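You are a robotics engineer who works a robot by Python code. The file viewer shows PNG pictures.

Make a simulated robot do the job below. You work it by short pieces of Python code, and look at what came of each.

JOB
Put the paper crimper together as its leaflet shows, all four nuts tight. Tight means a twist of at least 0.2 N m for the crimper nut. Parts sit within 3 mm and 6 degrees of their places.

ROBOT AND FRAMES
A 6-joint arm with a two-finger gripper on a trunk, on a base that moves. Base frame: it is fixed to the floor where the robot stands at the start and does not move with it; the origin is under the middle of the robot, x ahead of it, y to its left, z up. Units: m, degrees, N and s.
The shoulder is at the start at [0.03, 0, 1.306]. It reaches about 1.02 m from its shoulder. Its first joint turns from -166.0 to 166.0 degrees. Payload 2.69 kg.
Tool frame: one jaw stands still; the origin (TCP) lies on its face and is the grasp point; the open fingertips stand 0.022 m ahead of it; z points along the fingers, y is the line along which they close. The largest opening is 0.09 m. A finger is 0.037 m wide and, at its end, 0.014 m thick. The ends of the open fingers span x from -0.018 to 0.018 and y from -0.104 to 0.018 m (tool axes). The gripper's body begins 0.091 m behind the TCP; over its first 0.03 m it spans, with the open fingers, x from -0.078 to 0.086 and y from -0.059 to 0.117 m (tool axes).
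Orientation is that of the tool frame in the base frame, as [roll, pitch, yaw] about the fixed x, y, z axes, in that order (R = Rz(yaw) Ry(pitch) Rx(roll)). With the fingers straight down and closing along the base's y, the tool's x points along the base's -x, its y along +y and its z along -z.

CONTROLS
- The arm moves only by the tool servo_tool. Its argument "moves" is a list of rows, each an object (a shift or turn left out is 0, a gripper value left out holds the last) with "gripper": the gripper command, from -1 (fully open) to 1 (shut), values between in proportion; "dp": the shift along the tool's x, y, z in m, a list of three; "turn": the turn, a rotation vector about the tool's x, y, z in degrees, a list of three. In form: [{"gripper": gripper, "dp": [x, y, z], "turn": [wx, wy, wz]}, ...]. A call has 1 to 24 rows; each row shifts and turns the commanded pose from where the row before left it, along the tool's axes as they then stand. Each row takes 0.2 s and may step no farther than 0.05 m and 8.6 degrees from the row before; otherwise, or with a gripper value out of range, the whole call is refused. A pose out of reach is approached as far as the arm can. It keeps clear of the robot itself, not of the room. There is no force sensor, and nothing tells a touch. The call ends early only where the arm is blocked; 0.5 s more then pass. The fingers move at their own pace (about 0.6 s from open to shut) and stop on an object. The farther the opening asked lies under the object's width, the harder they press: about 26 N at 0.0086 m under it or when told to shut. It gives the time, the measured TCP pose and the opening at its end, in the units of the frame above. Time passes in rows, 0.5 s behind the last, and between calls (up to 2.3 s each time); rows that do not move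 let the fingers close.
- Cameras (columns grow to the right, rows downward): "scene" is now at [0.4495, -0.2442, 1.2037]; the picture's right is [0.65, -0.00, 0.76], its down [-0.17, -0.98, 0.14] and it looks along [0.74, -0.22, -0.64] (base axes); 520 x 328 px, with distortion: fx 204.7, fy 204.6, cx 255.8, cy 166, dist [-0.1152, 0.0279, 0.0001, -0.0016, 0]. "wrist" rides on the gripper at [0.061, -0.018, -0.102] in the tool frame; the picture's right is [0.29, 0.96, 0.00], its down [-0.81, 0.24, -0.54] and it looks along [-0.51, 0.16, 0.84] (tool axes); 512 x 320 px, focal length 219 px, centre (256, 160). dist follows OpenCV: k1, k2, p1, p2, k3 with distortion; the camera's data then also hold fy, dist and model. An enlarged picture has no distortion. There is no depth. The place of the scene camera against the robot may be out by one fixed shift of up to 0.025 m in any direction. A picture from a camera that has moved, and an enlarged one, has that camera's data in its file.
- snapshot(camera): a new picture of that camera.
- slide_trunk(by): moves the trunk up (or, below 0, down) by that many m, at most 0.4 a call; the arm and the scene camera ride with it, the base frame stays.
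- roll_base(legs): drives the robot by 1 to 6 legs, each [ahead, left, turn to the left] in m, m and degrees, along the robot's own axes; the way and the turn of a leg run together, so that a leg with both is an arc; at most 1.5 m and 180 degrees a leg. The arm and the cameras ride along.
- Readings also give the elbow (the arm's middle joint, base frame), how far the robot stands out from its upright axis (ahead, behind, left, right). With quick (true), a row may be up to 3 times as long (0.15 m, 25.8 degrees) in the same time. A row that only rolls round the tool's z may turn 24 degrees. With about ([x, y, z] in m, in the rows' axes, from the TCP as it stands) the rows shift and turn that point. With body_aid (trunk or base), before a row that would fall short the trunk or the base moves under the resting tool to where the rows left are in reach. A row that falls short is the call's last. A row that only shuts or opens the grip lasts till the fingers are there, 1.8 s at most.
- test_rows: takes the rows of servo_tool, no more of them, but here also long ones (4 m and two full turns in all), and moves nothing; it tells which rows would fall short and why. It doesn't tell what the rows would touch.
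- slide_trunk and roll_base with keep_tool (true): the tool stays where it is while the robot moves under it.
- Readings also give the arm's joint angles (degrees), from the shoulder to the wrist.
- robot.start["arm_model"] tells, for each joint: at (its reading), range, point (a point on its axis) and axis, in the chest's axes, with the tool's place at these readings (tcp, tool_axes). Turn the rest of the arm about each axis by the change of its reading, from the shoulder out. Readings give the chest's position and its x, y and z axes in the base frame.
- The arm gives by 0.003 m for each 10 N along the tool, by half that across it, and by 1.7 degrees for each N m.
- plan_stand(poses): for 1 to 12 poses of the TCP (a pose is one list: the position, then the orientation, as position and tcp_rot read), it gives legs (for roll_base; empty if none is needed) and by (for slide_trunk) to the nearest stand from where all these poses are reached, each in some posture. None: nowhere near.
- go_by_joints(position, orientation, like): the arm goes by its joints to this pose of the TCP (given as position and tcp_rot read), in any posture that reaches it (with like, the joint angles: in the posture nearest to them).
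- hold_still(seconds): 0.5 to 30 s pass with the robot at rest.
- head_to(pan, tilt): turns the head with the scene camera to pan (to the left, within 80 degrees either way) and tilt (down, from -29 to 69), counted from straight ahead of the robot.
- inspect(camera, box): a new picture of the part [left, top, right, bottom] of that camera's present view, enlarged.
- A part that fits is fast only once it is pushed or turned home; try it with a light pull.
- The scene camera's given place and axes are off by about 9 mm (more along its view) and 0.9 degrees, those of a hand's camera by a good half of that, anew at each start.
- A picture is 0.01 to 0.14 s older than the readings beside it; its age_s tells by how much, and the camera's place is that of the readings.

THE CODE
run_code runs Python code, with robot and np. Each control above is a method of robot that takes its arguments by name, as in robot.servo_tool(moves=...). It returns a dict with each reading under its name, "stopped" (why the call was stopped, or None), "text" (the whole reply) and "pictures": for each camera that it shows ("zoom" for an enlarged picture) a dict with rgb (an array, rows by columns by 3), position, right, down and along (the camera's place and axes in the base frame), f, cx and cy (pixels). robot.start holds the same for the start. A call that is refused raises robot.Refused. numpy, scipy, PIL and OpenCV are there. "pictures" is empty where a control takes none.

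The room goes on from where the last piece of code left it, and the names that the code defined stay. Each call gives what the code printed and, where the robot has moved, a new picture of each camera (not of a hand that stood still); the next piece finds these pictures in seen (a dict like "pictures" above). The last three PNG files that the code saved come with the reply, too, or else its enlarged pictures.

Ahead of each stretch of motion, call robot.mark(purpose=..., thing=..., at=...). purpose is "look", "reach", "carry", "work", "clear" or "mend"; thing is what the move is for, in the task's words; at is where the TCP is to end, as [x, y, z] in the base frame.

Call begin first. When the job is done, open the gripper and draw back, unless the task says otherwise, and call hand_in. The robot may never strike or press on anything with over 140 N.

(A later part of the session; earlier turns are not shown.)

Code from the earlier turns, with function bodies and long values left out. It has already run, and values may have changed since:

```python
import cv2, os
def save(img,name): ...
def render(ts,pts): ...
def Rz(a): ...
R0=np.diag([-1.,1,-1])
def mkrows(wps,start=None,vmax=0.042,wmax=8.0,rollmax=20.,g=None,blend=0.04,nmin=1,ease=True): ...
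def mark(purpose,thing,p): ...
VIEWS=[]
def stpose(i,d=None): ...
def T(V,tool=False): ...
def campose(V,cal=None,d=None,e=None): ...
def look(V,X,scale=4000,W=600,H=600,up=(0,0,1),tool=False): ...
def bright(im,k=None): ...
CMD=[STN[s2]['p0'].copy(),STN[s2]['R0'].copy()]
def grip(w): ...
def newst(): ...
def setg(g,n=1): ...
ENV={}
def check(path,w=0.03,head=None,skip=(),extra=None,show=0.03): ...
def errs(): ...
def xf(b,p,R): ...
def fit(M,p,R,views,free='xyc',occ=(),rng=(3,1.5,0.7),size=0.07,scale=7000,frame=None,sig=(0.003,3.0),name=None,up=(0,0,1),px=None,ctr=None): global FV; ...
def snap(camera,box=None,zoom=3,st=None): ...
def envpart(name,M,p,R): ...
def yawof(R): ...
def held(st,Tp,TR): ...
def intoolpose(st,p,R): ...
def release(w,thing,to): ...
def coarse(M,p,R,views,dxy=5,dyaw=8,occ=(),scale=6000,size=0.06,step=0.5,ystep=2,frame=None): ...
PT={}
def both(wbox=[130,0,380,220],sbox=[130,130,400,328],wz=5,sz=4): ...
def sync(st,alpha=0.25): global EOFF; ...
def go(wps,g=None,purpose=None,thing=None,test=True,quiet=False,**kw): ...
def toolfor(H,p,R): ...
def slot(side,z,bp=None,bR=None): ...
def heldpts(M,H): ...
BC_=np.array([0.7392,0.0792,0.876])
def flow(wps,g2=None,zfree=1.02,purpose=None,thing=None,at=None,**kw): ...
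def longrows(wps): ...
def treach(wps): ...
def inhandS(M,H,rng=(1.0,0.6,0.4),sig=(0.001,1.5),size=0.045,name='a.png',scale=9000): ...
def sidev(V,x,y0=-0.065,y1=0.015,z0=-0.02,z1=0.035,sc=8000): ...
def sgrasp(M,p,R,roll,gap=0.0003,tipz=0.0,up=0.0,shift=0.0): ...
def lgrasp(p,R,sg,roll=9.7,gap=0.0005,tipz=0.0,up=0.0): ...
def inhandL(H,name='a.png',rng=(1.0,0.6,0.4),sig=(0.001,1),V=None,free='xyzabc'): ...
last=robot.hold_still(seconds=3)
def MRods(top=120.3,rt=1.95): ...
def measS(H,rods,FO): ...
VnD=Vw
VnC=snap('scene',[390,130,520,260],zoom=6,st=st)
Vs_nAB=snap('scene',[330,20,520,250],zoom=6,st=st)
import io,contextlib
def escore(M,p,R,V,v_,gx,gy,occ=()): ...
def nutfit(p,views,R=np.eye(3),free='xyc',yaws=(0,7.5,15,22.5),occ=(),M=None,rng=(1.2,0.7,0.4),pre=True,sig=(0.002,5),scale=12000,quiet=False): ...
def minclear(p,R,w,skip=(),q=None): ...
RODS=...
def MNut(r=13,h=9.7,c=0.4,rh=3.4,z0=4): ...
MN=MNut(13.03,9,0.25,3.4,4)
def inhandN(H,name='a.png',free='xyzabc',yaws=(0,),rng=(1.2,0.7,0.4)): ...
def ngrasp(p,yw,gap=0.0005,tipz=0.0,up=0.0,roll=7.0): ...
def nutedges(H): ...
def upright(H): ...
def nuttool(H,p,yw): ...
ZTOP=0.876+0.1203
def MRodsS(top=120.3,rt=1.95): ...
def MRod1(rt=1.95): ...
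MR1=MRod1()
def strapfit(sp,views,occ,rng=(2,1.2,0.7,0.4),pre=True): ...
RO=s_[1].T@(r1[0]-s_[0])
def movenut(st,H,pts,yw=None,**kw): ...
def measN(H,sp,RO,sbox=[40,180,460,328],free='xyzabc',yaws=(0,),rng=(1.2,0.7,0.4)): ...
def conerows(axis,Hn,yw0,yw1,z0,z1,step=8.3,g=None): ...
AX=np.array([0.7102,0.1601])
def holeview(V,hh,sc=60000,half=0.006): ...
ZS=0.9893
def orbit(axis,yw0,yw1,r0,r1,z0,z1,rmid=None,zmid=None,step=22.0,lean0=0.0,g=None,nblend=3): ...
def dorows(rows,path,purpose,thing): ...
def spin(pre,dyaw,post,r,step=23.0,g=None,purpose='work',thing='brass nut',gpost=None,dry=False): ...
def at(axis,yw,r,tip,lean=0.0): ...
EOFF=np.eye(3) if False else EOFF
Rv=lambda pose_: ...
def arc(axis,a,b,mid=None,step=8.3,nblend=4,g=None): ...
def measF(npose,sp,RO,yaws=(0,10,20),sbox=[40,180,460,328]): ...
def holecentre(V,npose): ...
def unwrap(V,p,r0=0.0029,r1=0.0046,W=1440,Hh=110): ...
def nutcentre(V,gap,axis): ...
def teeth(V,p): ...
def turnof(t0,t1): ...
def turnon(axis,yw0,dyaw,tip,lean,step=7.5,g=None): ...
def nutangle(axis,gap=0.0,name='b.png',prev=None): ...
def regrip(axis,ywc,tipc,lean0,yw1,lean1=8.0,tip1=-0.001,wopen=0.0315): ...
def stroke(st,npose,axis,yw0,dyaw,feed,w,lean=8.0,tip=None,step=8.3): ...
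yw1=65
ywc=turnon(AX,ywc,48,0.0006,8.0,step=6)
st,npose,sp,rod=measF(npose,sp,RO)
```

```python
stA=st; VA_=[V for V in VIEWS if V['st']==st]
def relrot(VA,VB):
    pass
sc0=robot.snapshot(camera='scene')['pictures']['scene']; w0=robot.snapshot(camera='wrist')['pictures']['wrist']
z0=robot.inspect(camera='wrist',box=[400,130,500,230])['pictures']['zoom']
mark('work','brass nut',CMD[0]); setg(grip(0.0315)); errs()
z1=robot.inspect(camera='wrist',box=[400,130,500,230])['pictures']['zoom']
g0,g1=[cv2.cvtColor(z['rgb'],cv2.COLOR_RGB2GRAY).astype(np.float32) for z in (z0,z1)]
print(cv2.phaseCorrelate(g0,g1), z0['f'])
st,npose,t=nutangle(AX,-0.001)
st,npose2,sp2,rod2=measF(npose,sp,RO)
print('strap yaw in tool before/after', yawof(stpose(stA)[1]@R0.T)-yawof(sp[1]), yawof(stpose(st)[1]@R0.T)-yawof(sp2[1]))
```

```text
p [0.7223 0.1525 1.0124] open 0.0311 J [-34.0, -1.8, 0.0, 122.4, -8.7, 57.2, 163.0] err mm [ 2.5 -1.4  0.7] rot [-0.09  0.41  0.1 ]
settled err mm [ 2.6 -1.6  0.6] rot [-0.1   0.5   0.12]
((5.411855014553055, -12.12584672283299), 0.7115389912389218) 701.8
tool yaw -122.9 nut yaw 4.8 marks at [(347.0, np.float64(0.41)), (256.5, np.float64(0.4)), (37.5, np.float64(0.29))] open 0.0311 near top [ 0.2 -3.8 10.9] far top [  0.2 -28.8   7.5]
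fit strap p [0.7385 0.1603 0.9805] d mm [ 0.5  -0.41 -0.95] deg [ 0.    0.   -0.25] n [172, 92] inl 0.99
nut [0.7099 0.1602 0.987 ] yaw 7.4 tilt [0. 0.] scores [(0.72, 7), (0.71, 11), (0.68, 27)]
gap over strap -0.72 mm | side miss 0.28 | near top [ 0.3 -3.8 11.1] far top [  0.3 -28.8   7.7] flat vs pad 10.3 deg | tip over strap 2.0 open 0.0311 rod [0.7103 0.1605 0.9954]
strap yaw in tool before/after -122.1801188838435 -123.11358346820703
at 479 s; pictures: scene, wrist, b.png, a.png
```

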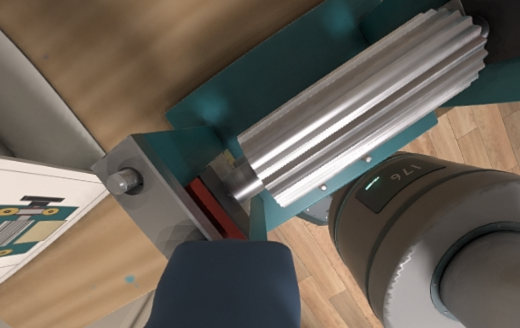

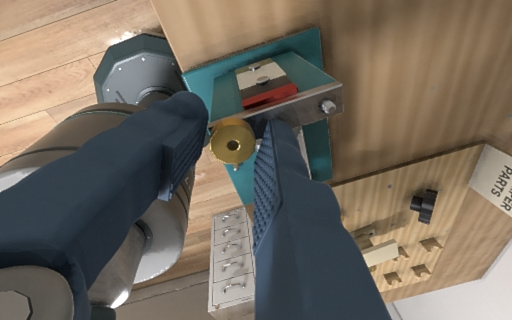

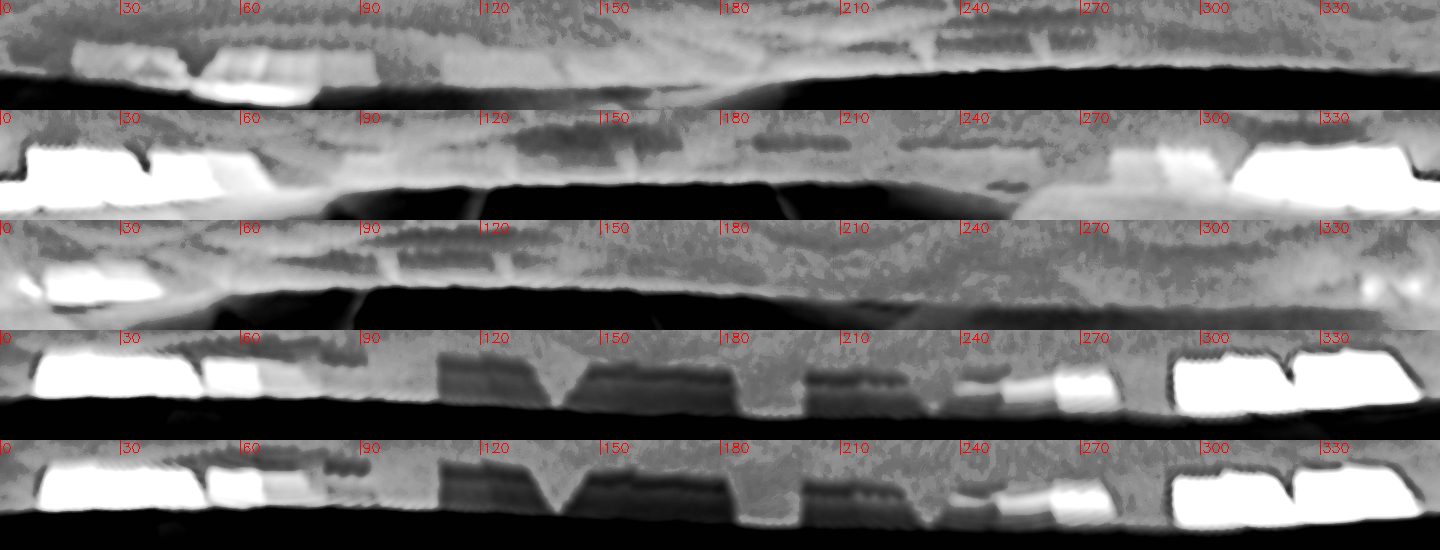

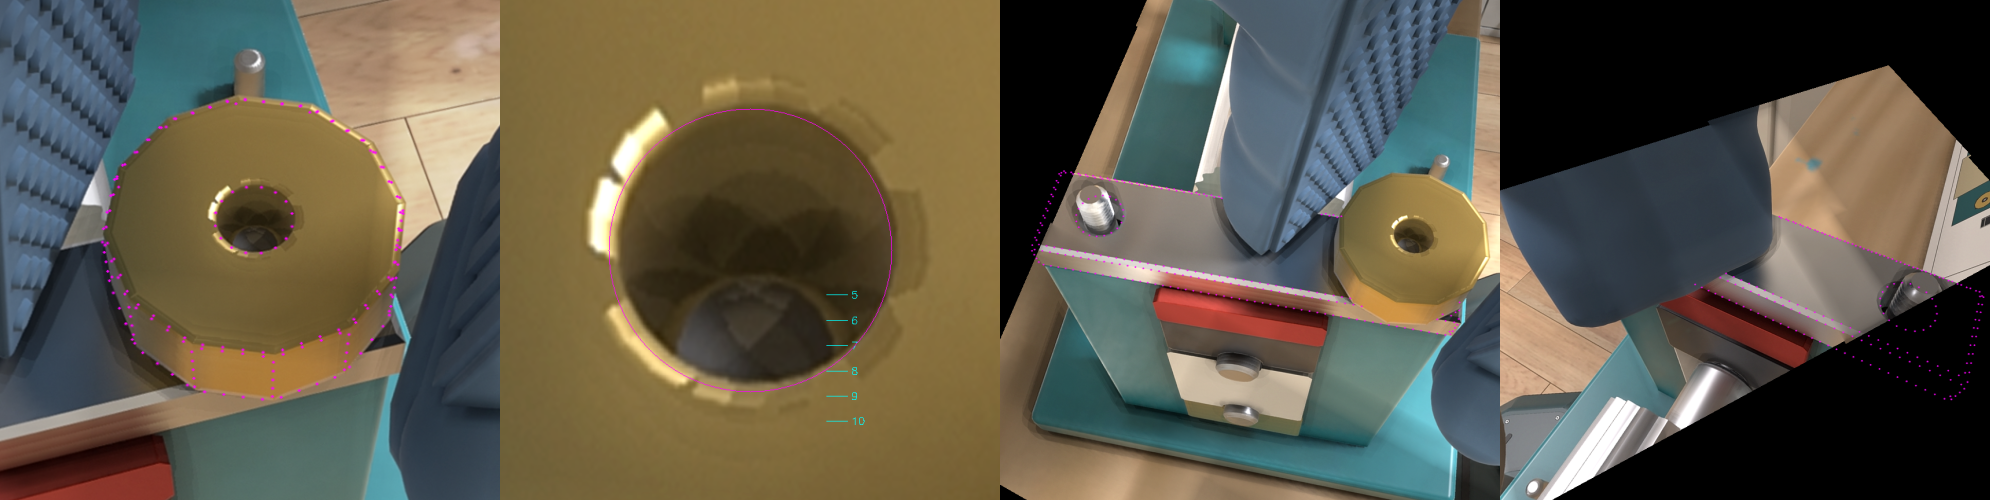

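```python
yw1=7.4
regrip(AX,ywc,0.002,8.0,yw1,tip1=-0.0005)
st,npose,t=nutangle(AX,-0.001)
ywc,tipc=stroke(st,npose,AX,yw1,55,0.0,0.0,step=7,tip=0.0005)
st,npose,t=nutangle(AX,-0.0012)
```

```text
p [0.7119 0.1726 1.0115] open 0.0311 J [-28.1, -1.8, 0.0, 122.5, 8.9, 56.6, 17.2] err mm [3.3 0.5 0.9] rot [-0.1  -0.01  0.3 ]
settled err mm [ 2.9 -0.9  0.7] rot [-0.2   0.11  0.26]
tool yaw 7.7 nut yaw 8.2 marks at [(262.5, np.float64(0.4)), (76.0, np.float64(0.28)), (337.5, np.float64(0.27))] open 0.0311 near top [ 2.2 -1.  10.2] far top [  2.2 -26.    6.8]
p [0.7207 0.1668 1.0123] open 0.0245 J [-30.4, -3.6, 0.0, 124.4, 1.7, 51.7, 78.3] err mm [ 2.  -1.   0.7] rot [-0.34  0.23  0.3 ]
settled err mm [ 2.2 -2.6  0. ] rot [-0.31  0.41  0.11]
tip was 0.2
tool yaw -47.5 nut yaw 20.1 marks at [(216.0, np.float64(0.43)), (107.5, np.float64(0.3)), (13.0, np.float64(0.23))] open 0.0245 near top [ 3.6 -0.5 10.8] far top [  3.6 -25.5   7.6]
at 486 s; pictures: scene, wrist, b.png, a.png
```

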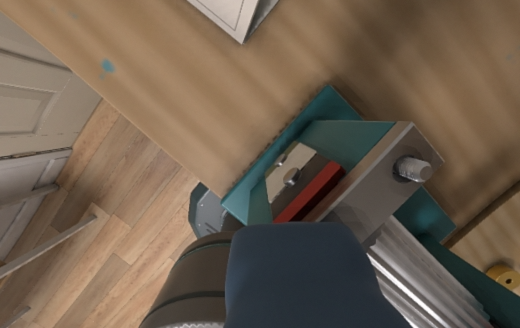

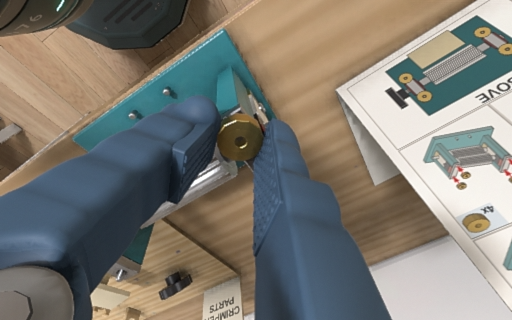

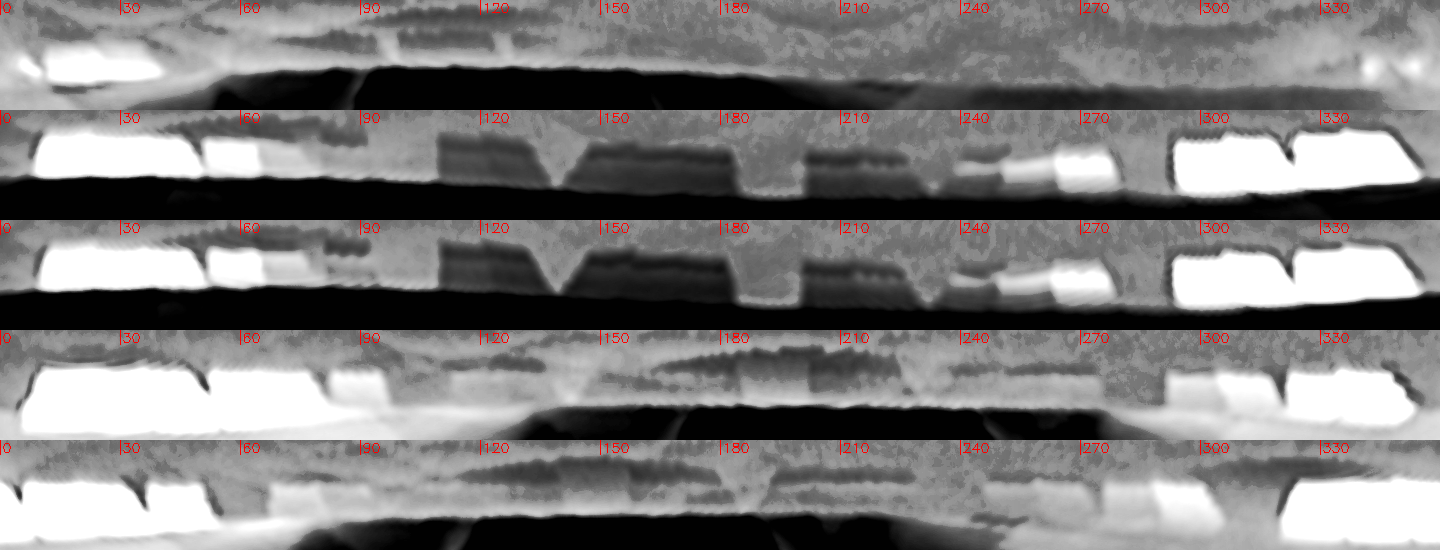

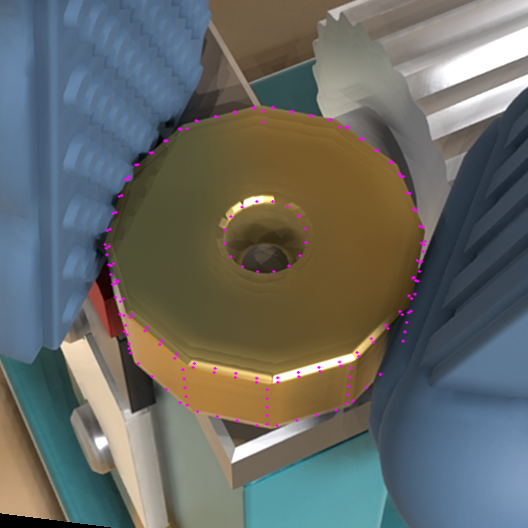

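```python
W2=[V for V in VIEWS if V['cam']=='wrist' and len(V['ts'])>6 and V['st']>=131]; S2=[V for V in VIEWS if V['cam']=='scene' and V['st']>=131]
sel=[V for V in W2 if -135<yawof(stpose(V['st'])[1]@R0.T)<-120]; print([V['st'] for V in sel])
ims=[];ims2=[]
for V in sel:
    g=np.array([0.7675,0.160,0.9958]); 
    with contextlib.redirect_stdout(io.StringIO()):
        g,_=coarse(MR1,g,np.eye(3),[V],dxy=3,dyaw=0,step=0.25,scale=12000,size=0.012)
        r1=fit(MR1,g,np.eye(3),[V],'xy',scale=25000,size=0.01,rng=(0.5,0.3,0.2))
    cw=campose(V)[0]
    ims.append(bright(look(V,r1[0]-[0,0,0.006],17000,330,420)['rgb']))
    H_=int(0.016*16000); W_=int(0.1*16000); U,Vv=np.meshgrid(np.arange(W_),np.arange(H_))
    P=r1[0]+np.stack([0.02-U/16000,np.full(U.shape,0.009),-0.005-Vv/16000],-1); ims2.append(bright(render(T(V),P)))
save(np.hstack(ims),'a.png'); save(np.vstack(ims2[1:]),'b.png')
```

```text
[132, 134, 139, 143, 148, 150]
at 486 s; pictures: a.png, b.png
```

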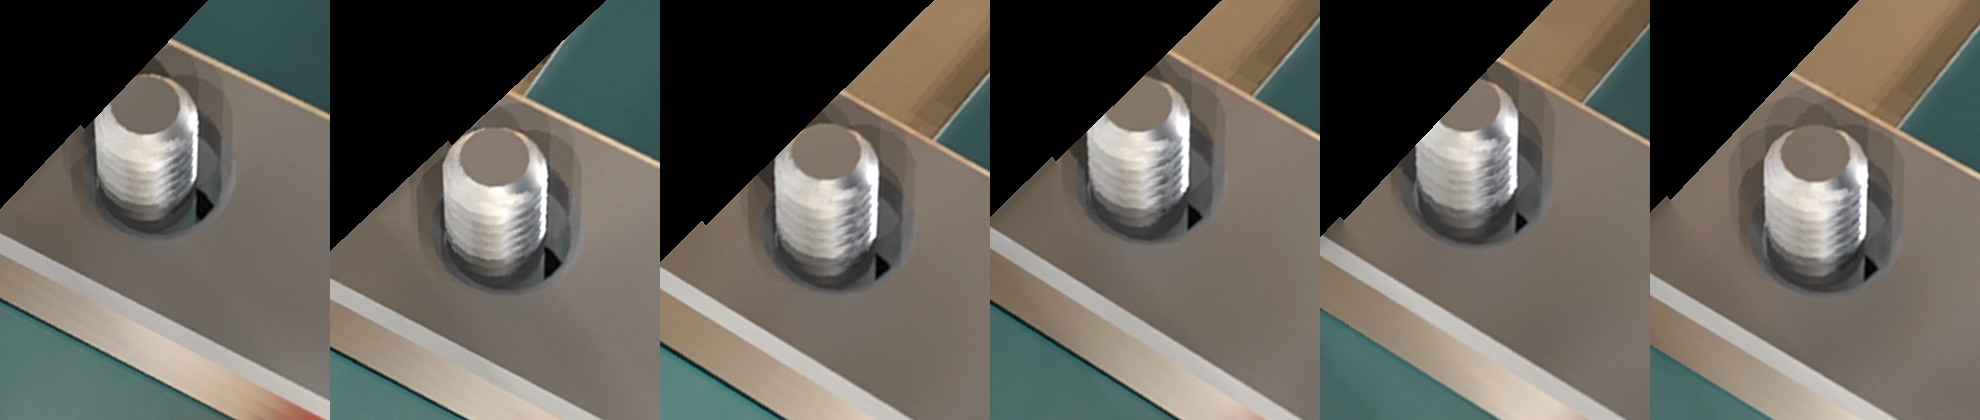

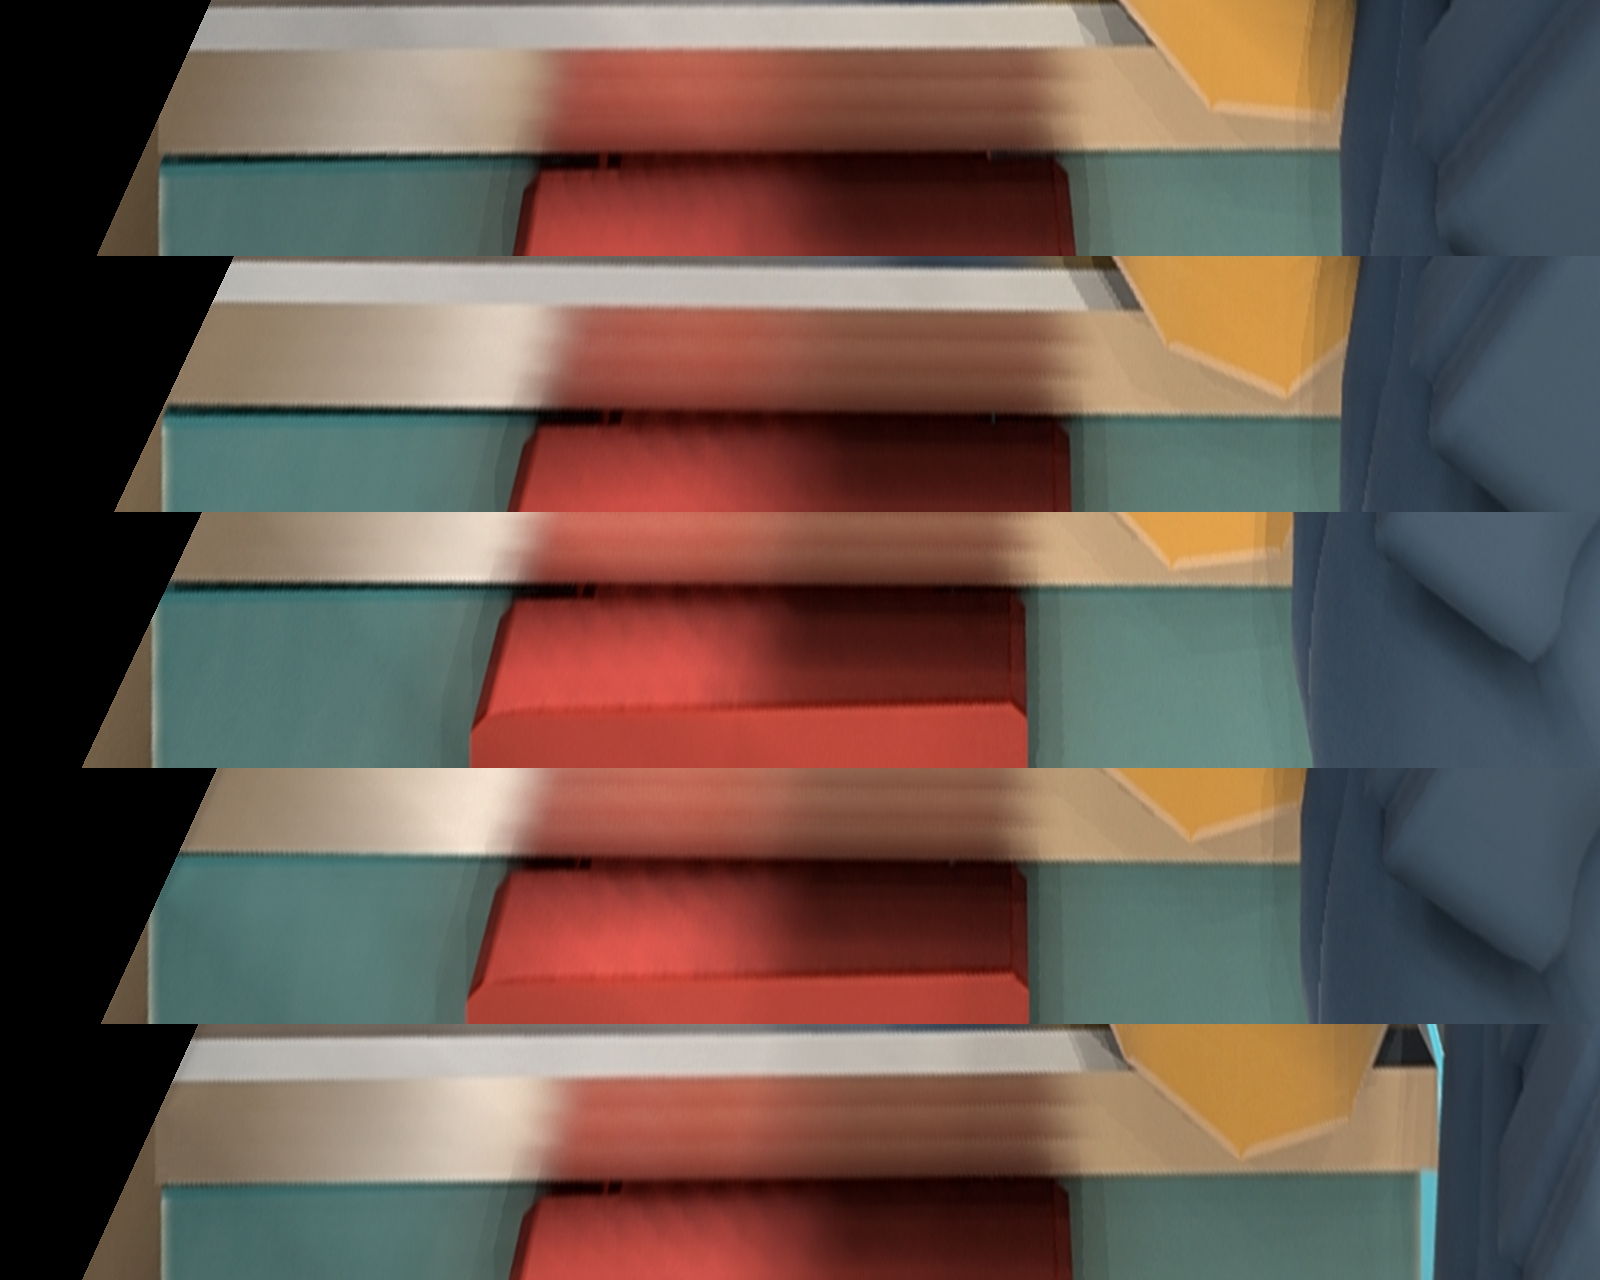

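```python
ywc=turnon(AX,ywc,40,0.0012,8.0,step=6)
st,npose,t=nutangle(AX,-0.0012)
```

```text
p [0.7212 0.1575 1.0124] open 0.0232 J [-32.7, -3.3, 0.0, 124.0, -5.1, 53.2, 124.1] err mm [-0.4 -3.   0.1] rot [-0.32  0.39  0.7 ]
settled err mm [-1.  -3.3  0.1] rot [-0.2   0.73  0.5 ]
tool yaw -87.1 nut yaw 18.1 marks at [(339.5, np.float64(0.26)), (211.0, np.float64(0.26)), (331.5, np.float64(0.23))] open 0.0232 near top [ 3.1  0.1 11.7] far top [  3.1 -24.9   8.5]
at 488 s; pictures: scene, wrist, b.png, a.png
```

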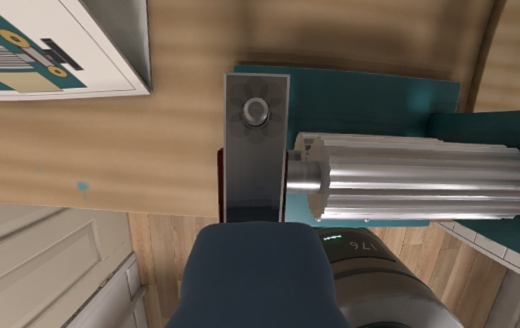

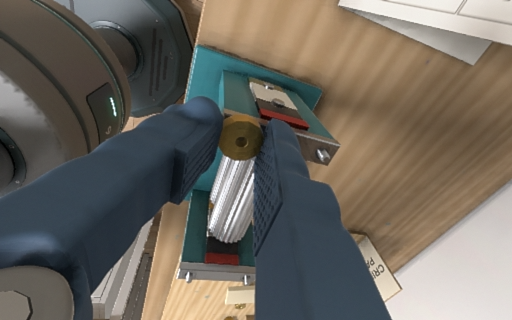

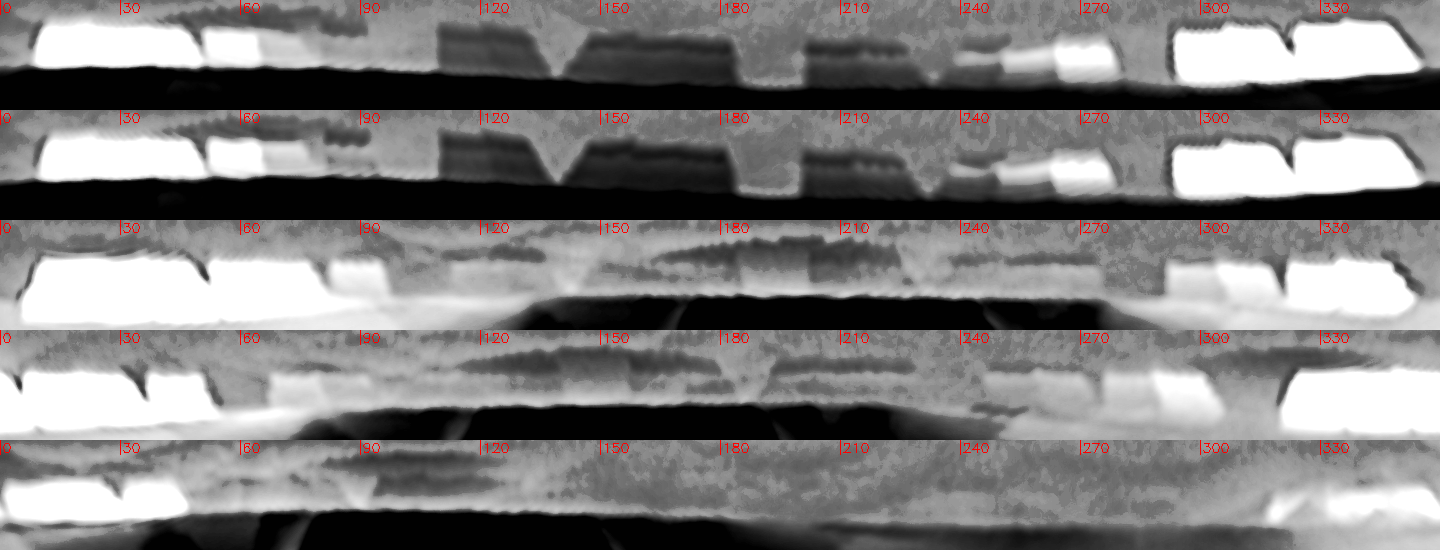

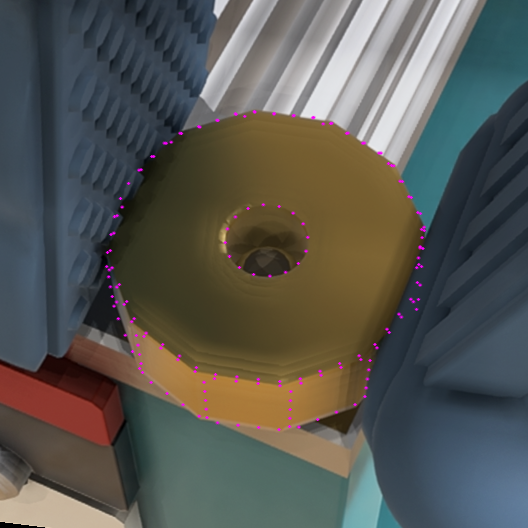

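```python
for nm,Vv in [('D',[VnD]),('C',[VnC]),('B',[Vs_nAB])]:
    o=nutfit(PT['nut'+nm][0],Vv); PT['nut'+nm]=o; envpart('nut'+nm,MN,*o[:2])
envpart('nLF',MN,np.r_[AX,ZS-0.0012],Rz(18))
pN,RN=PT['nutB'][:2]; ywN=yawof(RN)%30-90
pg,Rg=ngrasp(pN,ywN,0.003); pre=pg+[0,0,0.024]; print(ywN,minclear(pg,Rg,0.033,skip=('board','bench','nutB')))
c=CMD[0].copy()
wps=[(c+[0.003,0,0.006],CMD[1]),(c+[0.003,0,0.035],CMD[1]),(np.array([0.80,-0.07,1.04]),Rg),(np.r_[pre[:2],0.97],Rg),(pre,Rg)]
rows,path=mkrows(wps,start=(CMD[0],CMD[1]),blend=0.03); print(len(rows)); check(path[1:],0.033,show=0.02)
```

```text
nut [ 0.871  -0.4182  0.8683] yaw 18.8 tilt [0. 0.] scores [(0.61, 28), (0.62, 12), (0.68, 19), (0.68, 20)]
nut [ 0.8734 -0.3275  0.8683] yaw 28.2 tilt [0. 0.] scores [(0.55, 28), (0.53, 7), (0.53, 20), (0.54, 20)]
nut [ 0.8069 -0.1111  0.8683] yaw 25.7 tilt [0. 0.] scores [(0.75, 28), (0.66, 7), (0.67, 17), (0.78, 26)]
-64.2714512965585 (np.float64(0.017629027611856776), 'body', 'sR:1')
11
J range [-27.  -6. 118.  -4.  39.  49.] [ 12.  11. 124.   7.  58. 116.]
[(('mov', 'nutB:0'), 10, 9), (('mov', 'nutB:5'), 10, 9), (('mov', 'nutB:1'), 10, 9), (('mov', 'nutB:4'), 12, 9), (('mov', 'nutB:2'), 12, 9), (('fix', 'nutB:0'), 12, 9), (('fix', 'nutB:5'), 12, 9), (('fix', 'nutB:1'), 12, 9), (('fix', 'nutB:4'), 14, 9), (('fix', 'nutB:2'), 14, 9), (('mov', 'nutB:3'), 16, 9), (('fix', 'nutB:3'), 18, 9), (('mov', 'board'), 18, 9)]
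at 488 s; pictures: none, as the robot has not moved
```

```python
release(0.033,'brass nut',c+[0.003,0,0.035])
flow(wps,purpose='reach',thing='second brass nut',at=pg,blend=0.03); errs()
st,Vw,Vs=both([150,40,340,220],[150,150,420,328],wz=6,sz=5)
o=nutfit(pN,[Vw,Vs],free='xyzc',R=RN,yaws=(0,10,20)); save(o[2],'a.png')
```

```text
p [0.7243 0.1599 1.0134] open 0.0334 J [-33.0, -3.2, 0.0, 123.7, -5.6, 53.0, 125.4] err mm [ 2.7 -0.7  1.1] rot [-0.31  0.19 -0.1 ]
p [ 0.8217 -0.1045  0.9144] open 0.0334 J [11.7, 10.9, 0.0, 124.3, 6.1, 39.2, 49.5] err mm [1.4 0.1 0.3] rot [-0.18  0.14  0.07]
settled err mm [ 2.2 -0.7  0.1] rot [-0.32  0.15 -0.1 ]
nut [ 0.8056 -0.1112  0.8684] yaw 25.5 tilt [0. 0.] scores [(0.4, 25), (0.34, 3), (0.36, 20)]
at 492 s; pictures: scene, wrist, a.png
```

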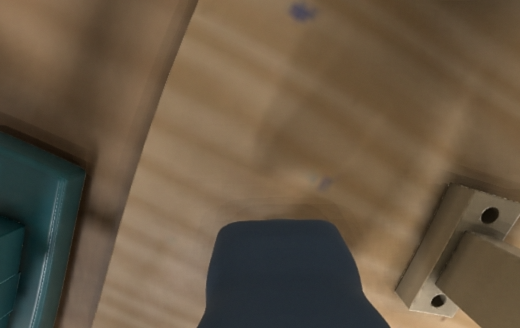

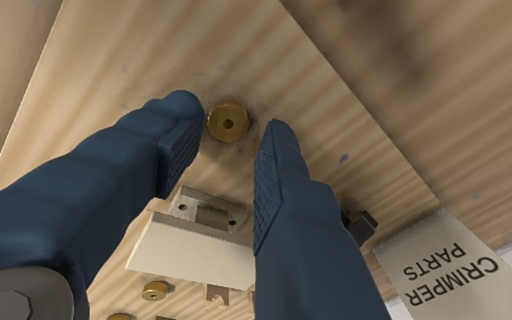

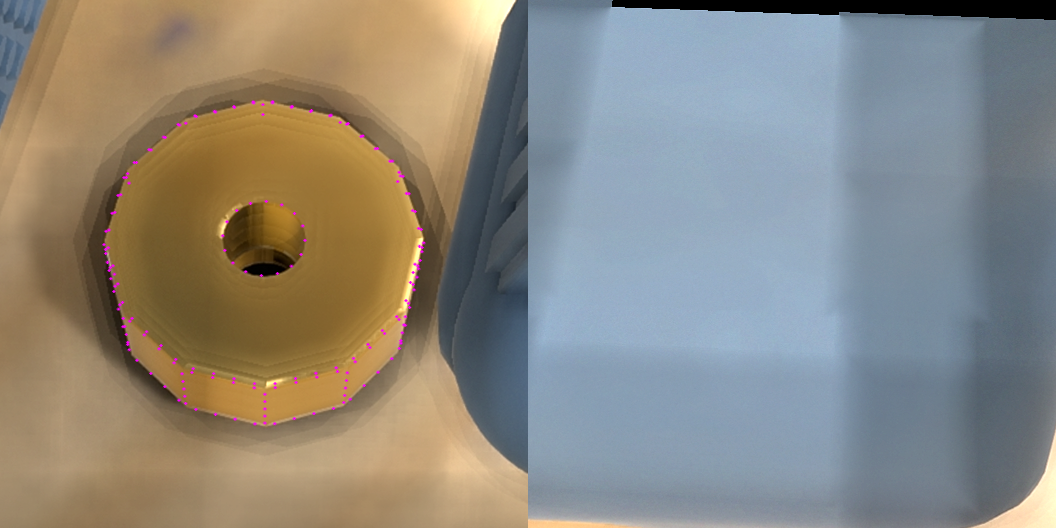

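```python
def picknut(st,o,ywN,thing):
    pg,Rg=ngrasp(o[0]*[1,1,0]+[0,0,0.8684],ywN,0.0008,tipz=-0.0004); pm,_=ngrasp(o[0],ywN,0.002,up=0.014)
    sync(st); go([(pm,Rg),(pg,Rg)],purpose='reach',thing=thing,vmax=0.012,blend=0.004); errs()
    st=newst(); Vw=snap('wrist',[150,40,340,220],zoom=6,st=st)
    o=nutfit(o[0],[Vw],free='xyzc',R=o[1],yaws=(0,),pre=True); H=intoolpose(st,*o[:2]); save(o[2],'b.png'); print(H[0],nutedges(H))
    if H[0][2]>0.0222 or abs(H[0][0])>0.002: print('not closing'); return st,H,False
    setg(grip(0.0213)); errs()
    H=(np.array([H[0][0],-0.0142,H[0][2]]),H[1])
    st,H,Vw=inhandN(H,rng=(1.5,1.0,0.7,0.4),yaws=(0,10,20)); print(nutedges(H)); return st,H,True
st,H,ok=picknut(st,o,yawof(o[1])%30-90,'second brass nut')
```

```text
p [ 0.8185 -0.105   0.8927] open 0.0327 J [12.0, 12.6, 0.0, 126.6, 7.1, 35.2, 48.3] err mm [1.5 0.7 2.9] rot [-0.04  0.09  0.22]
settled err mm [1.5 0.5 1.7] rot [-0.12 -0.03  0.14]
nut [ 0.8069 -0.1114  0.8689] yaw 25.9 tilt [0. 0.] scores [(0.81, 26)]
[-0.0004 -0.0159  0.0209] near top [-0.4 -1.8  9.5] far top [ -0.4 -26.8   6.5]
p [ 0.818  -0.1052  0.8922] open 0.0243 J [12.2, 12.6, 0.0, 126.7, 7.5, 35.0, 47.8] err mm [1.  0.6 2.4] rot [ 0.18 -0.14  0.22]
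settled err mm [0.3 0.2 1.5] rot [0.05 0.09 0.09]
nut [ 0.8069 -0.111   0.8692] yaw 25.5 tilt [-0.2 -1. ] scores [(0.8, 26), (0.8, 0), (0.73, 19)]
in hand [ -0.44 -14.3   20.56] [-89.9  -0.8   6.4] 0.0243
near top [-0.6 -0.3  9. ] far top [ -0.6 -25.4   6.2]
at 494 s; pictures: scene, wrist, b.png, a.png
```

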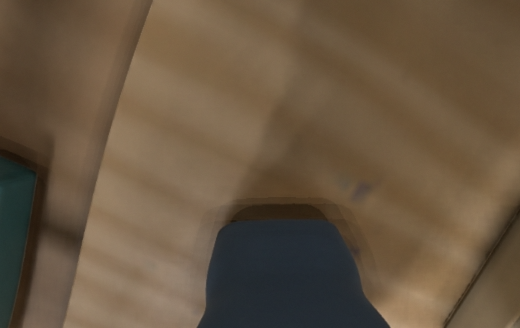

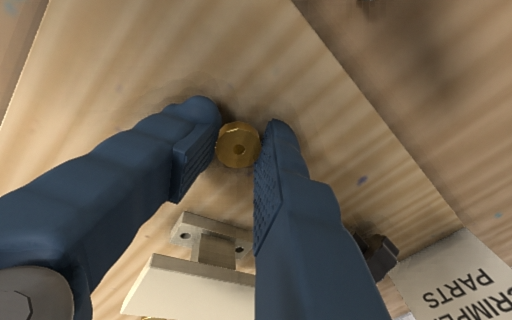

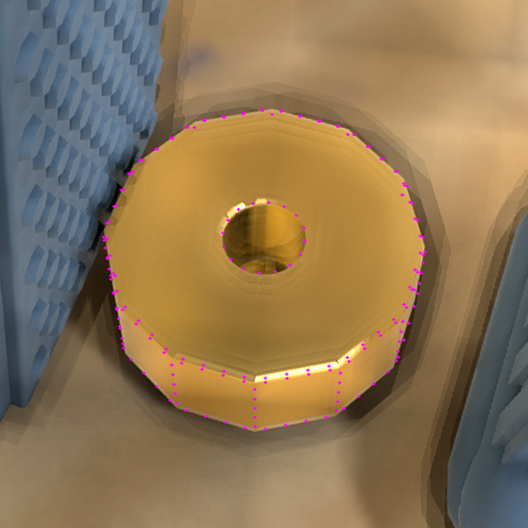

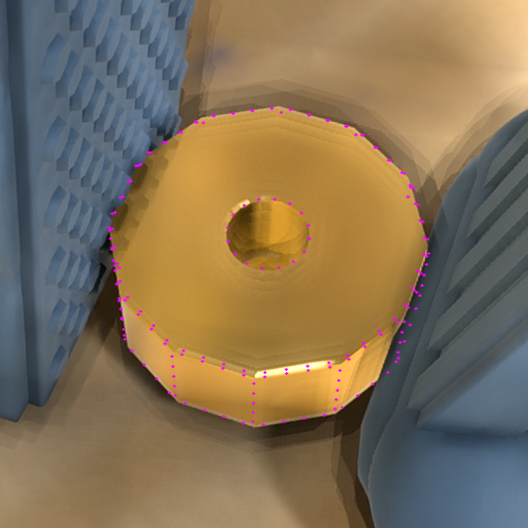

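```python
def tilts(R): return R
def nutcarry(H,rodxy,yw_from,yw0,name,thing,via_t=None,dry=False):
    Hu=upright(H); c=CMD[0].copy(); hp=c+CMD[1]@Hu[0]; tgt=np.r_[rodxy[:2],ZTOP+0.006]+Rz(yw0)@[0.0125,0,0]
    D=tgt-hp; pts=[(hp+[0,0,0.012],0.0),(hp+[0,0,0.075],0.02),(np.r_[hp[:2]+0.18*D[:2],1.022],0.3),(np.r_[hp[:2]+0.5*D[:2],1.03],0.6),(np.r_[hp[:2]+0.9*D[:2],1.026],0.92),(tgt,1.0)]
    wps=[toolfor(Hu,p,Rz(yw_from+(yw0-yw_from)*s)) for p,s in pts]
    rows,path=mkrows(wps[1:],start=wps[0],vmax=0.03); print(len(rows)); check(path,0.024,extra=heldpts(MN,H),show=0.02,skip=tuple(k for k in ENV if k.startswith(name)))
    return wps
Hs=H
wps=nutcarry(H,RODS['LR'],yawof(CMD[1]@upright(H)[1]),180,'nutB','second brass nut')
go(wps[:1],purpose='carry',thing='second brass nut',vmax=0.006); envpart('nutB',None,0,0)
st,H,Vw=inhandN(Hs,name='b.png'); print(nutedges(H))
assert last['opening']>0.023 and held(st,*H)[0][2]>0.875
```

```text
34
J range [ -29.    1.  111.   -5.   40. -147.] [ 12.  11. 125.   7.  72.  49.]
[(('mov', 'rod3'), 11, 32), (('held', 'rod3'), 12, 33), (('fix', 'rod3'), 13, 33), (('mov', 'sL:0'), 13, 33), (('mov', 'sL:1'), 13, 33), (('fix', 'sL:0'), 15, 33), (('fix', 'sL:1'), 15, 33), (('held', 'sL:0'), 18, 33), (('held', 'sL:1'), 18, 33), (('mov', 'rL:3'), 19, 33), (('mov', 'rL:5'), 20, 33), (('fix', 'nLF:5'), 20, 33), (('fix', 'nLF:4'), 20, 33), (('mov', 'rL:2'), 20, 33)]
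p [ 0.8174 -0.1049  0.9024] open 0.0235 J [11.8, 11.5, 0.0, 125.9, 5.9, 37.0, 49.6] err mm [0.2 0.5 0.7] rot [ 0.43 -0.07  0.12]
nut [ 0.8081 -0.1118  0.8798] yaw 28.5 tilt [-1.7 -1. ] scores [(0.74, 29)]
in hand [ -1.25 -13.59  20.74] [-92.9  -0.6   4.4] 0.0235
near top [-1.4 -0.   8.7] far top [ -1.4 -25.1   6.8]
at 495 s; pictures: scene, wrist, b.png
```

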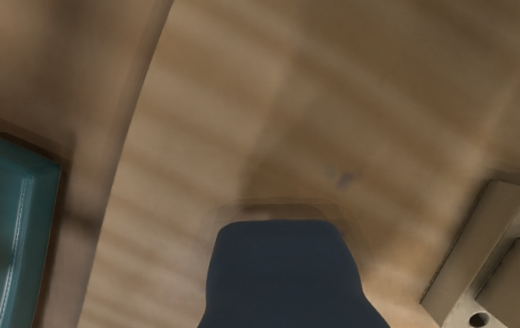

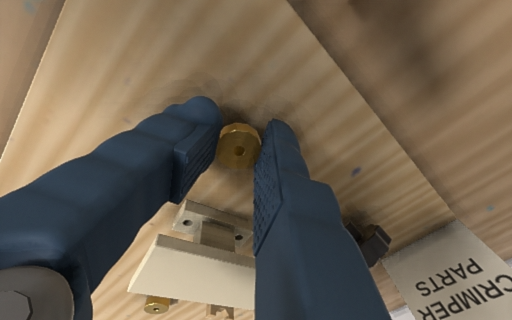

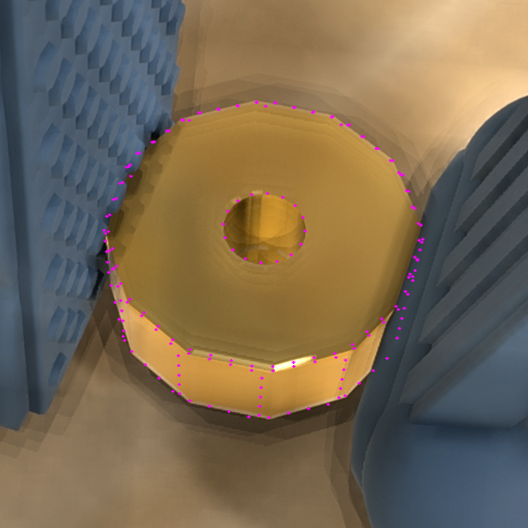

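```python
last=robot.hold_still(seconds=2)
H1=H
st,H,Vw=inhandN(H1,name='b.png'); print(nutedges(H))
```

```text
nut [ 0.8083 -0.1118  0.8794] yaw 0.5 tilt [-1.8 -0.9] scores [(0.77, 1)]
in hand [ -1.36 -13.54  20.91] [-94.9  -0.4   4.4] 0.0235
near top [-1.4  0.   8.9] far top [ -1.5 -25.1   7. ]
at 497 s; pictures: scene, wrist, b.png
```

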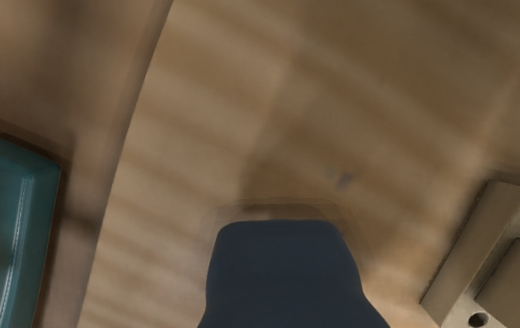

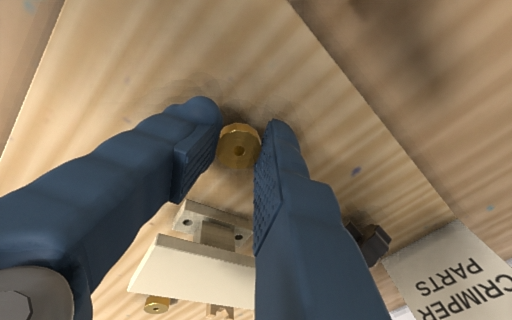

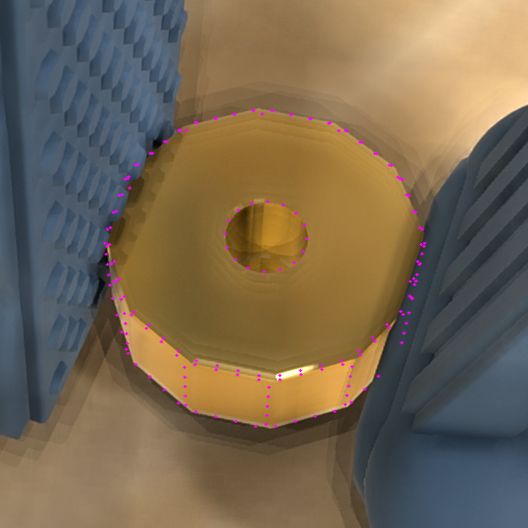

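```python
sync(st)
wps=nutcarry(H,RODS['LR'],yawof(CMD[1]@upright(H)[1]),180,'nutB','second brass nut')
go(wps[1:],purpose='carry',thing='second brass nut',vmax=0.03); errs()
def hovermeas(H,side,sx,occ2=()):
    st,H,Vw=inhandN(H,name='c.png',yaws=(0,10,20)); print(nutedges(H))
    Vw=snap('wrist',[130,0,340,260],zoom=6,st=st); Vs=snap('scene',[40,180,520,328],zoom=4,st=st)
    h=held(st,*H); occ=[xf(b,*h) for b in MN['boxes']]+list(occ2)
    s_=strapfit(slot(side,0.1052,BC_),[Vw,Vs],occ,rng=(1.2,0.7,0.4)); save(s_[2],'a.png')
    g=s_[0]+s_[1]@[sx*0.029,0,0.0149]
    g,_=coarse(MR1,g,np.eye(3),[Vw],dxy=1.5,dyaw=0,step=0.2,scale=16000,size=0.012,occ=occ)
    r1=fit(MR1,g,np.eye(3),[Vw],'xy',scale=25000,size=0.01,rng=(0.4,0.3,0.2),occ=occ); save(r1[2],'b.png')
    RO=s_[1].T@(r1[0]-s_[0]); print('rod in strap',RO,'nut-rod',h[0]-r1[0],'rod',r1[0]); return st,H,s_[:2],RO,r1[0]
OCC=[b for k,b in ENV.items() if k.startswith('nLF')]
st,H,sp,RO,rod=hovermeas(H,1,1,OCC)
```

```text
34
J range [ -28.    0.  112.   -4.   44. -149.] [ 11.  10. 122.   5.  70.  51.]
[(('held', 'rod3'), 12, 33), (('mov', 'rod3'), 12, 32), (('fix', 'rod3'), 12, 33), (('fix', 'sL:0'), 14, 33), (('mov', 'sL:0'), 14, 33), (('mov', 'sL:1'), 15, 33), (('fix', 'sL:1'), 15, 33), (('held', 'sL:0'), 18, 33), (('held', 'sL:1'), 18, 33), (('mov', 'rL:3'), 20, 33)]
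p [0.756  0.1475 1.0244] open 0.0235 J [-28.4, 4.2, 0.0, 113.2, -3.8, 65.3, -148.2] err mm [-1.   0.1  0.2] rot [ 0.01  0.29 -0.2 ]
settled err mm [-0.4  0.1  0.2] rot [ 0.11  0.19 -0.22]
nut [0.7549 0.1595 1.0022] yaw 6.3 tilt [-0.8 -1.3] scores [(0.85, 6), (0.83, 12), (0.8, 24)]
in hand [ -1.59 -13.64  21.28] [-96.5  -1.4   5.6] 0.0235
near top [-1.9  0.2  9.6] far top [ -1.9 -24.9   7.1]
fit strap p [0.7378 0.1599 0.9808] d mm [-0.23  0.23 -0.36] deg [ 0.    0.   -0.66] n [126, 118] inl 0.97
fit  p [0.7675 0.1599 0.9957] d mm [0.03 0.   0.  ] deg [0. 0. 0.] n [13] inl 1.00
rod in strap [ 0.0297 -0.0001  0.0149] nut-rod [-0.0127 -0.0004  0.0064] rod [0.7675 0.1599 0.9957]
at 506 s; pictures: scene, wrist, c.png, a.png, b.png
```

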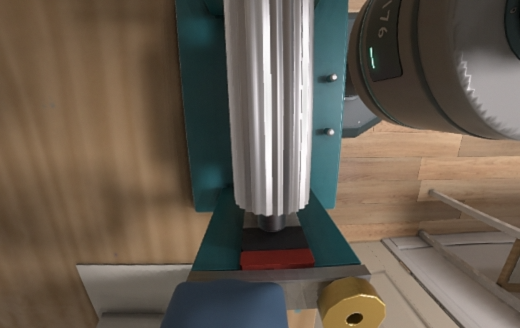

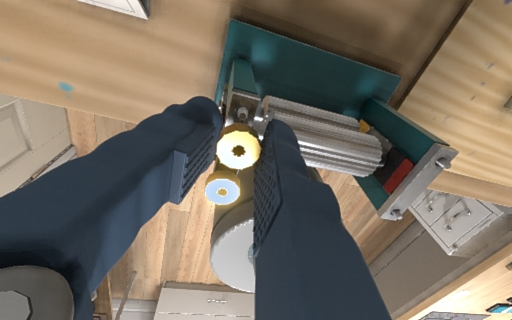

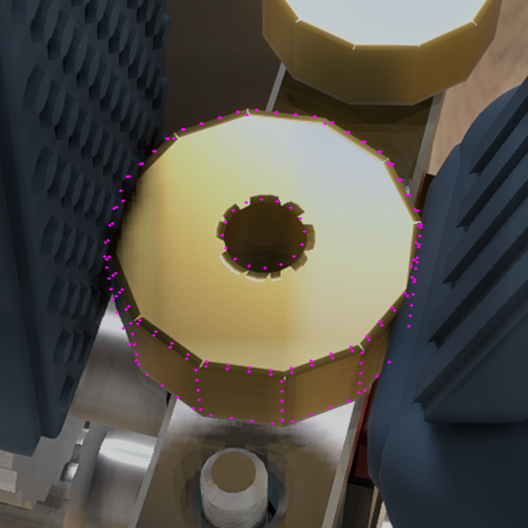

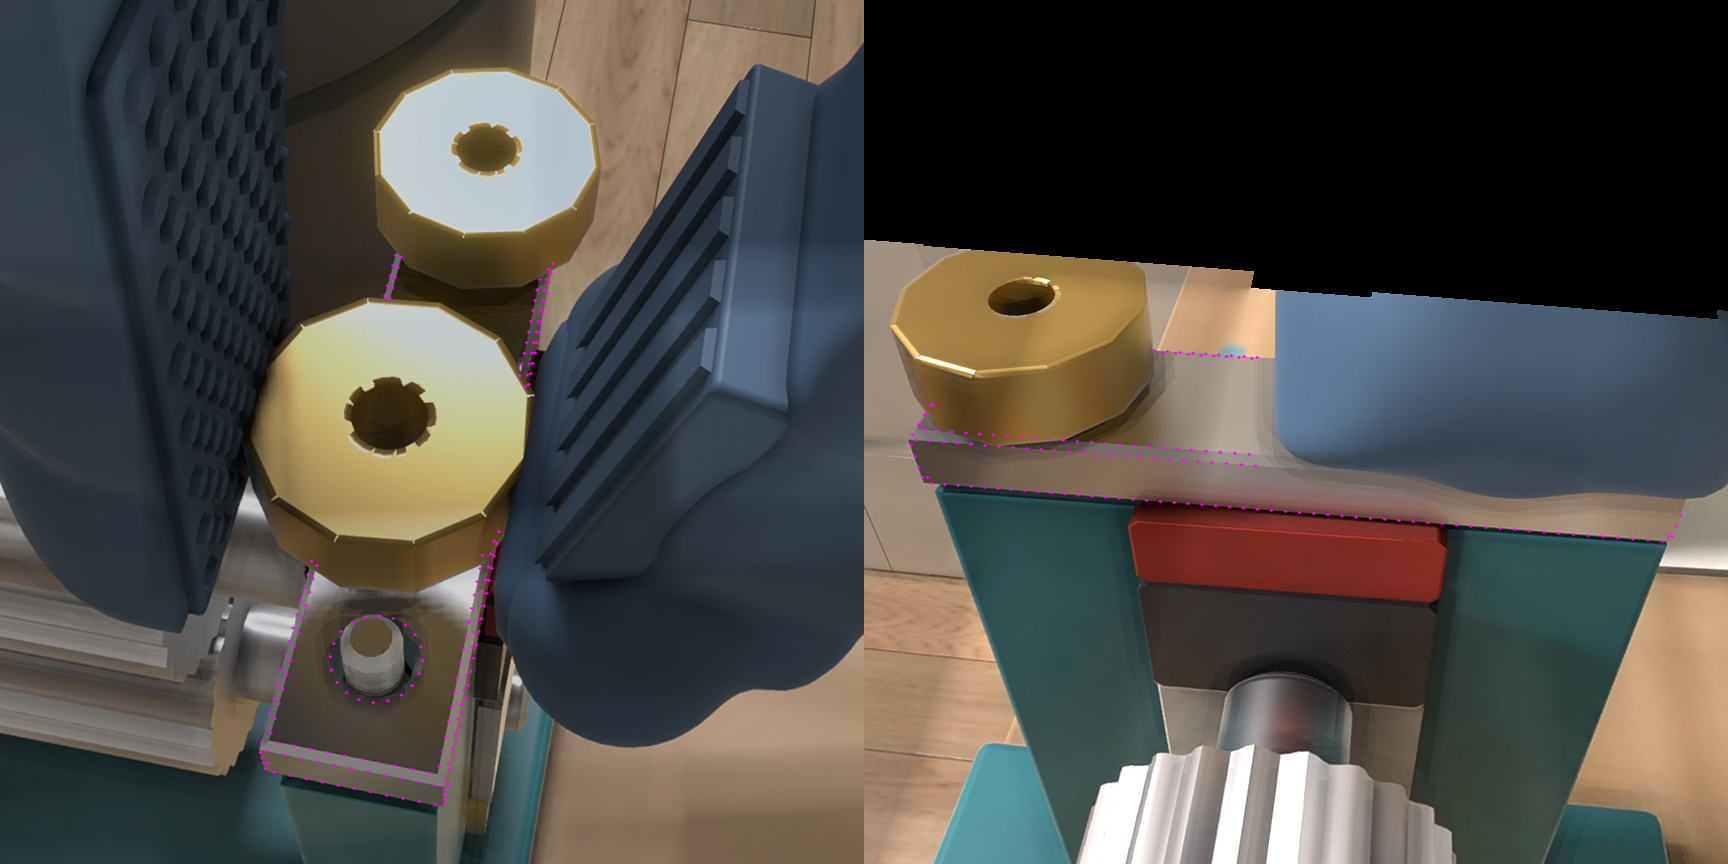

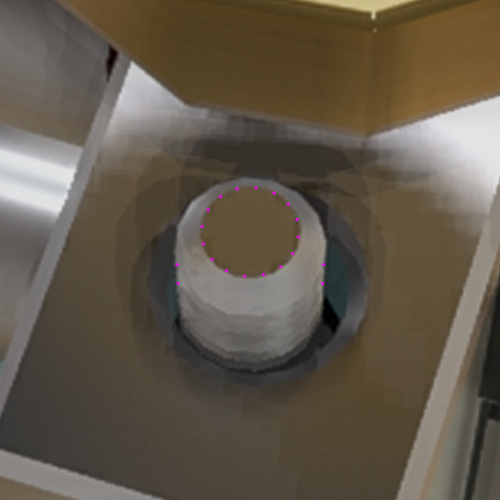

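```python
Vw,Vs=VIEWS[-2:]
oLF=nutfit(sp[0]+sp[1]@[-0.0283,0.0003,0.007],[Vw,Vs],free='xyzc',pre=False,rng=(1.5,0.8,0.4)); print('first nut gap',(oLF[0][2]-sp[0][2]-0.008)*1000); save(oLF[2],'b.png')
H_hover=H
movenut(st,H,[rod+[-0.002,0,0.005],rod+[0,0,0.0016]],purpose='carry',thing='second brass nut',vmax=0.006,blend=0.003); errs()
def measN(H,sp,RO,occ2=(),sbox=[40,180,520,328],free='xyc',yaws=(0,),rng=(1.0,0.6,0.4)):
    st=newst(); Vw=snap('wrist',[130,0,340,260],zoom=6,st=st); Vs=snap('scene',sbox,zoom=4,st=st)
    p,R=held(st,*H); hh=nutfit(p,[Vw],R=R,free=free,yaws=yaws,pre=False,rng=rng,sig=(0.001,2)); H=intoolpose(st,*hh[:2]); occ=[xf(b,*hh[:2]) for b in MN['boxes']]+list(occ2)
    s_=strapfit(sp,[Vw,Vs],occ,rng=(1.2,0.7,0.4)); rod=s_[0]+s_[1]@RO
    save(np.hstack([cv2.resize(hh[2],(600,600)),cv2.resize(s_[2],(1200,600),interpolation=cv2.INTER_AREA)]),'a.png')
    print('in hand',np.round(H[0]*1000,2),nutedges(H),'open',last['opening'],'| nut-rod mm',np.round((hh[0]-rod)*1000,2)); return st,H,s_[:2],rod,hh[:2]
st,H,sp,rod,hh=measN(H,sp,RO,OCC)
```

```text
nut [0.7096 0.1599 0.9877] yaw 14.3 tilt [0. 0.] scores [(0.65, 28), (0.71, 14), (0.71, 14), (0.71, 17)]
first nut gap -1.1107094506366197
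p [0.7703 0.1485 1.0197] open 0.0235 J [-28.2, 6.8, 0.0, 111.0, -4.8, 66.3, -148.0] err mm [ 0.7  0.  -0.1] rot [-0.26 -0.04  0.06]
settled err mm [ 0.1  0.  -0.2] rot [-0.15 -0.02 -0.09]
nut [0.7678 0.1599 0.9971] yaw 6.0 tilt [-0.   0.1] scores [(0.83, 6)]
fit strap p [0.7384 0.1604 0.9811] d mm [0.05 0.01 0.27] deg [ 0.    0.   -0.06] n [122, 112] inl 1.00
in hand [ -1.51 -13.61  21.28] near top [-1.8  0.2  9.6] far top [ -1.9 -24.9   7.1] open 0.0235 | nut-rod mm [-0.33 -0.56  1.11]
at 507 s; pictures: scene, wrist, b.png, a.png
```

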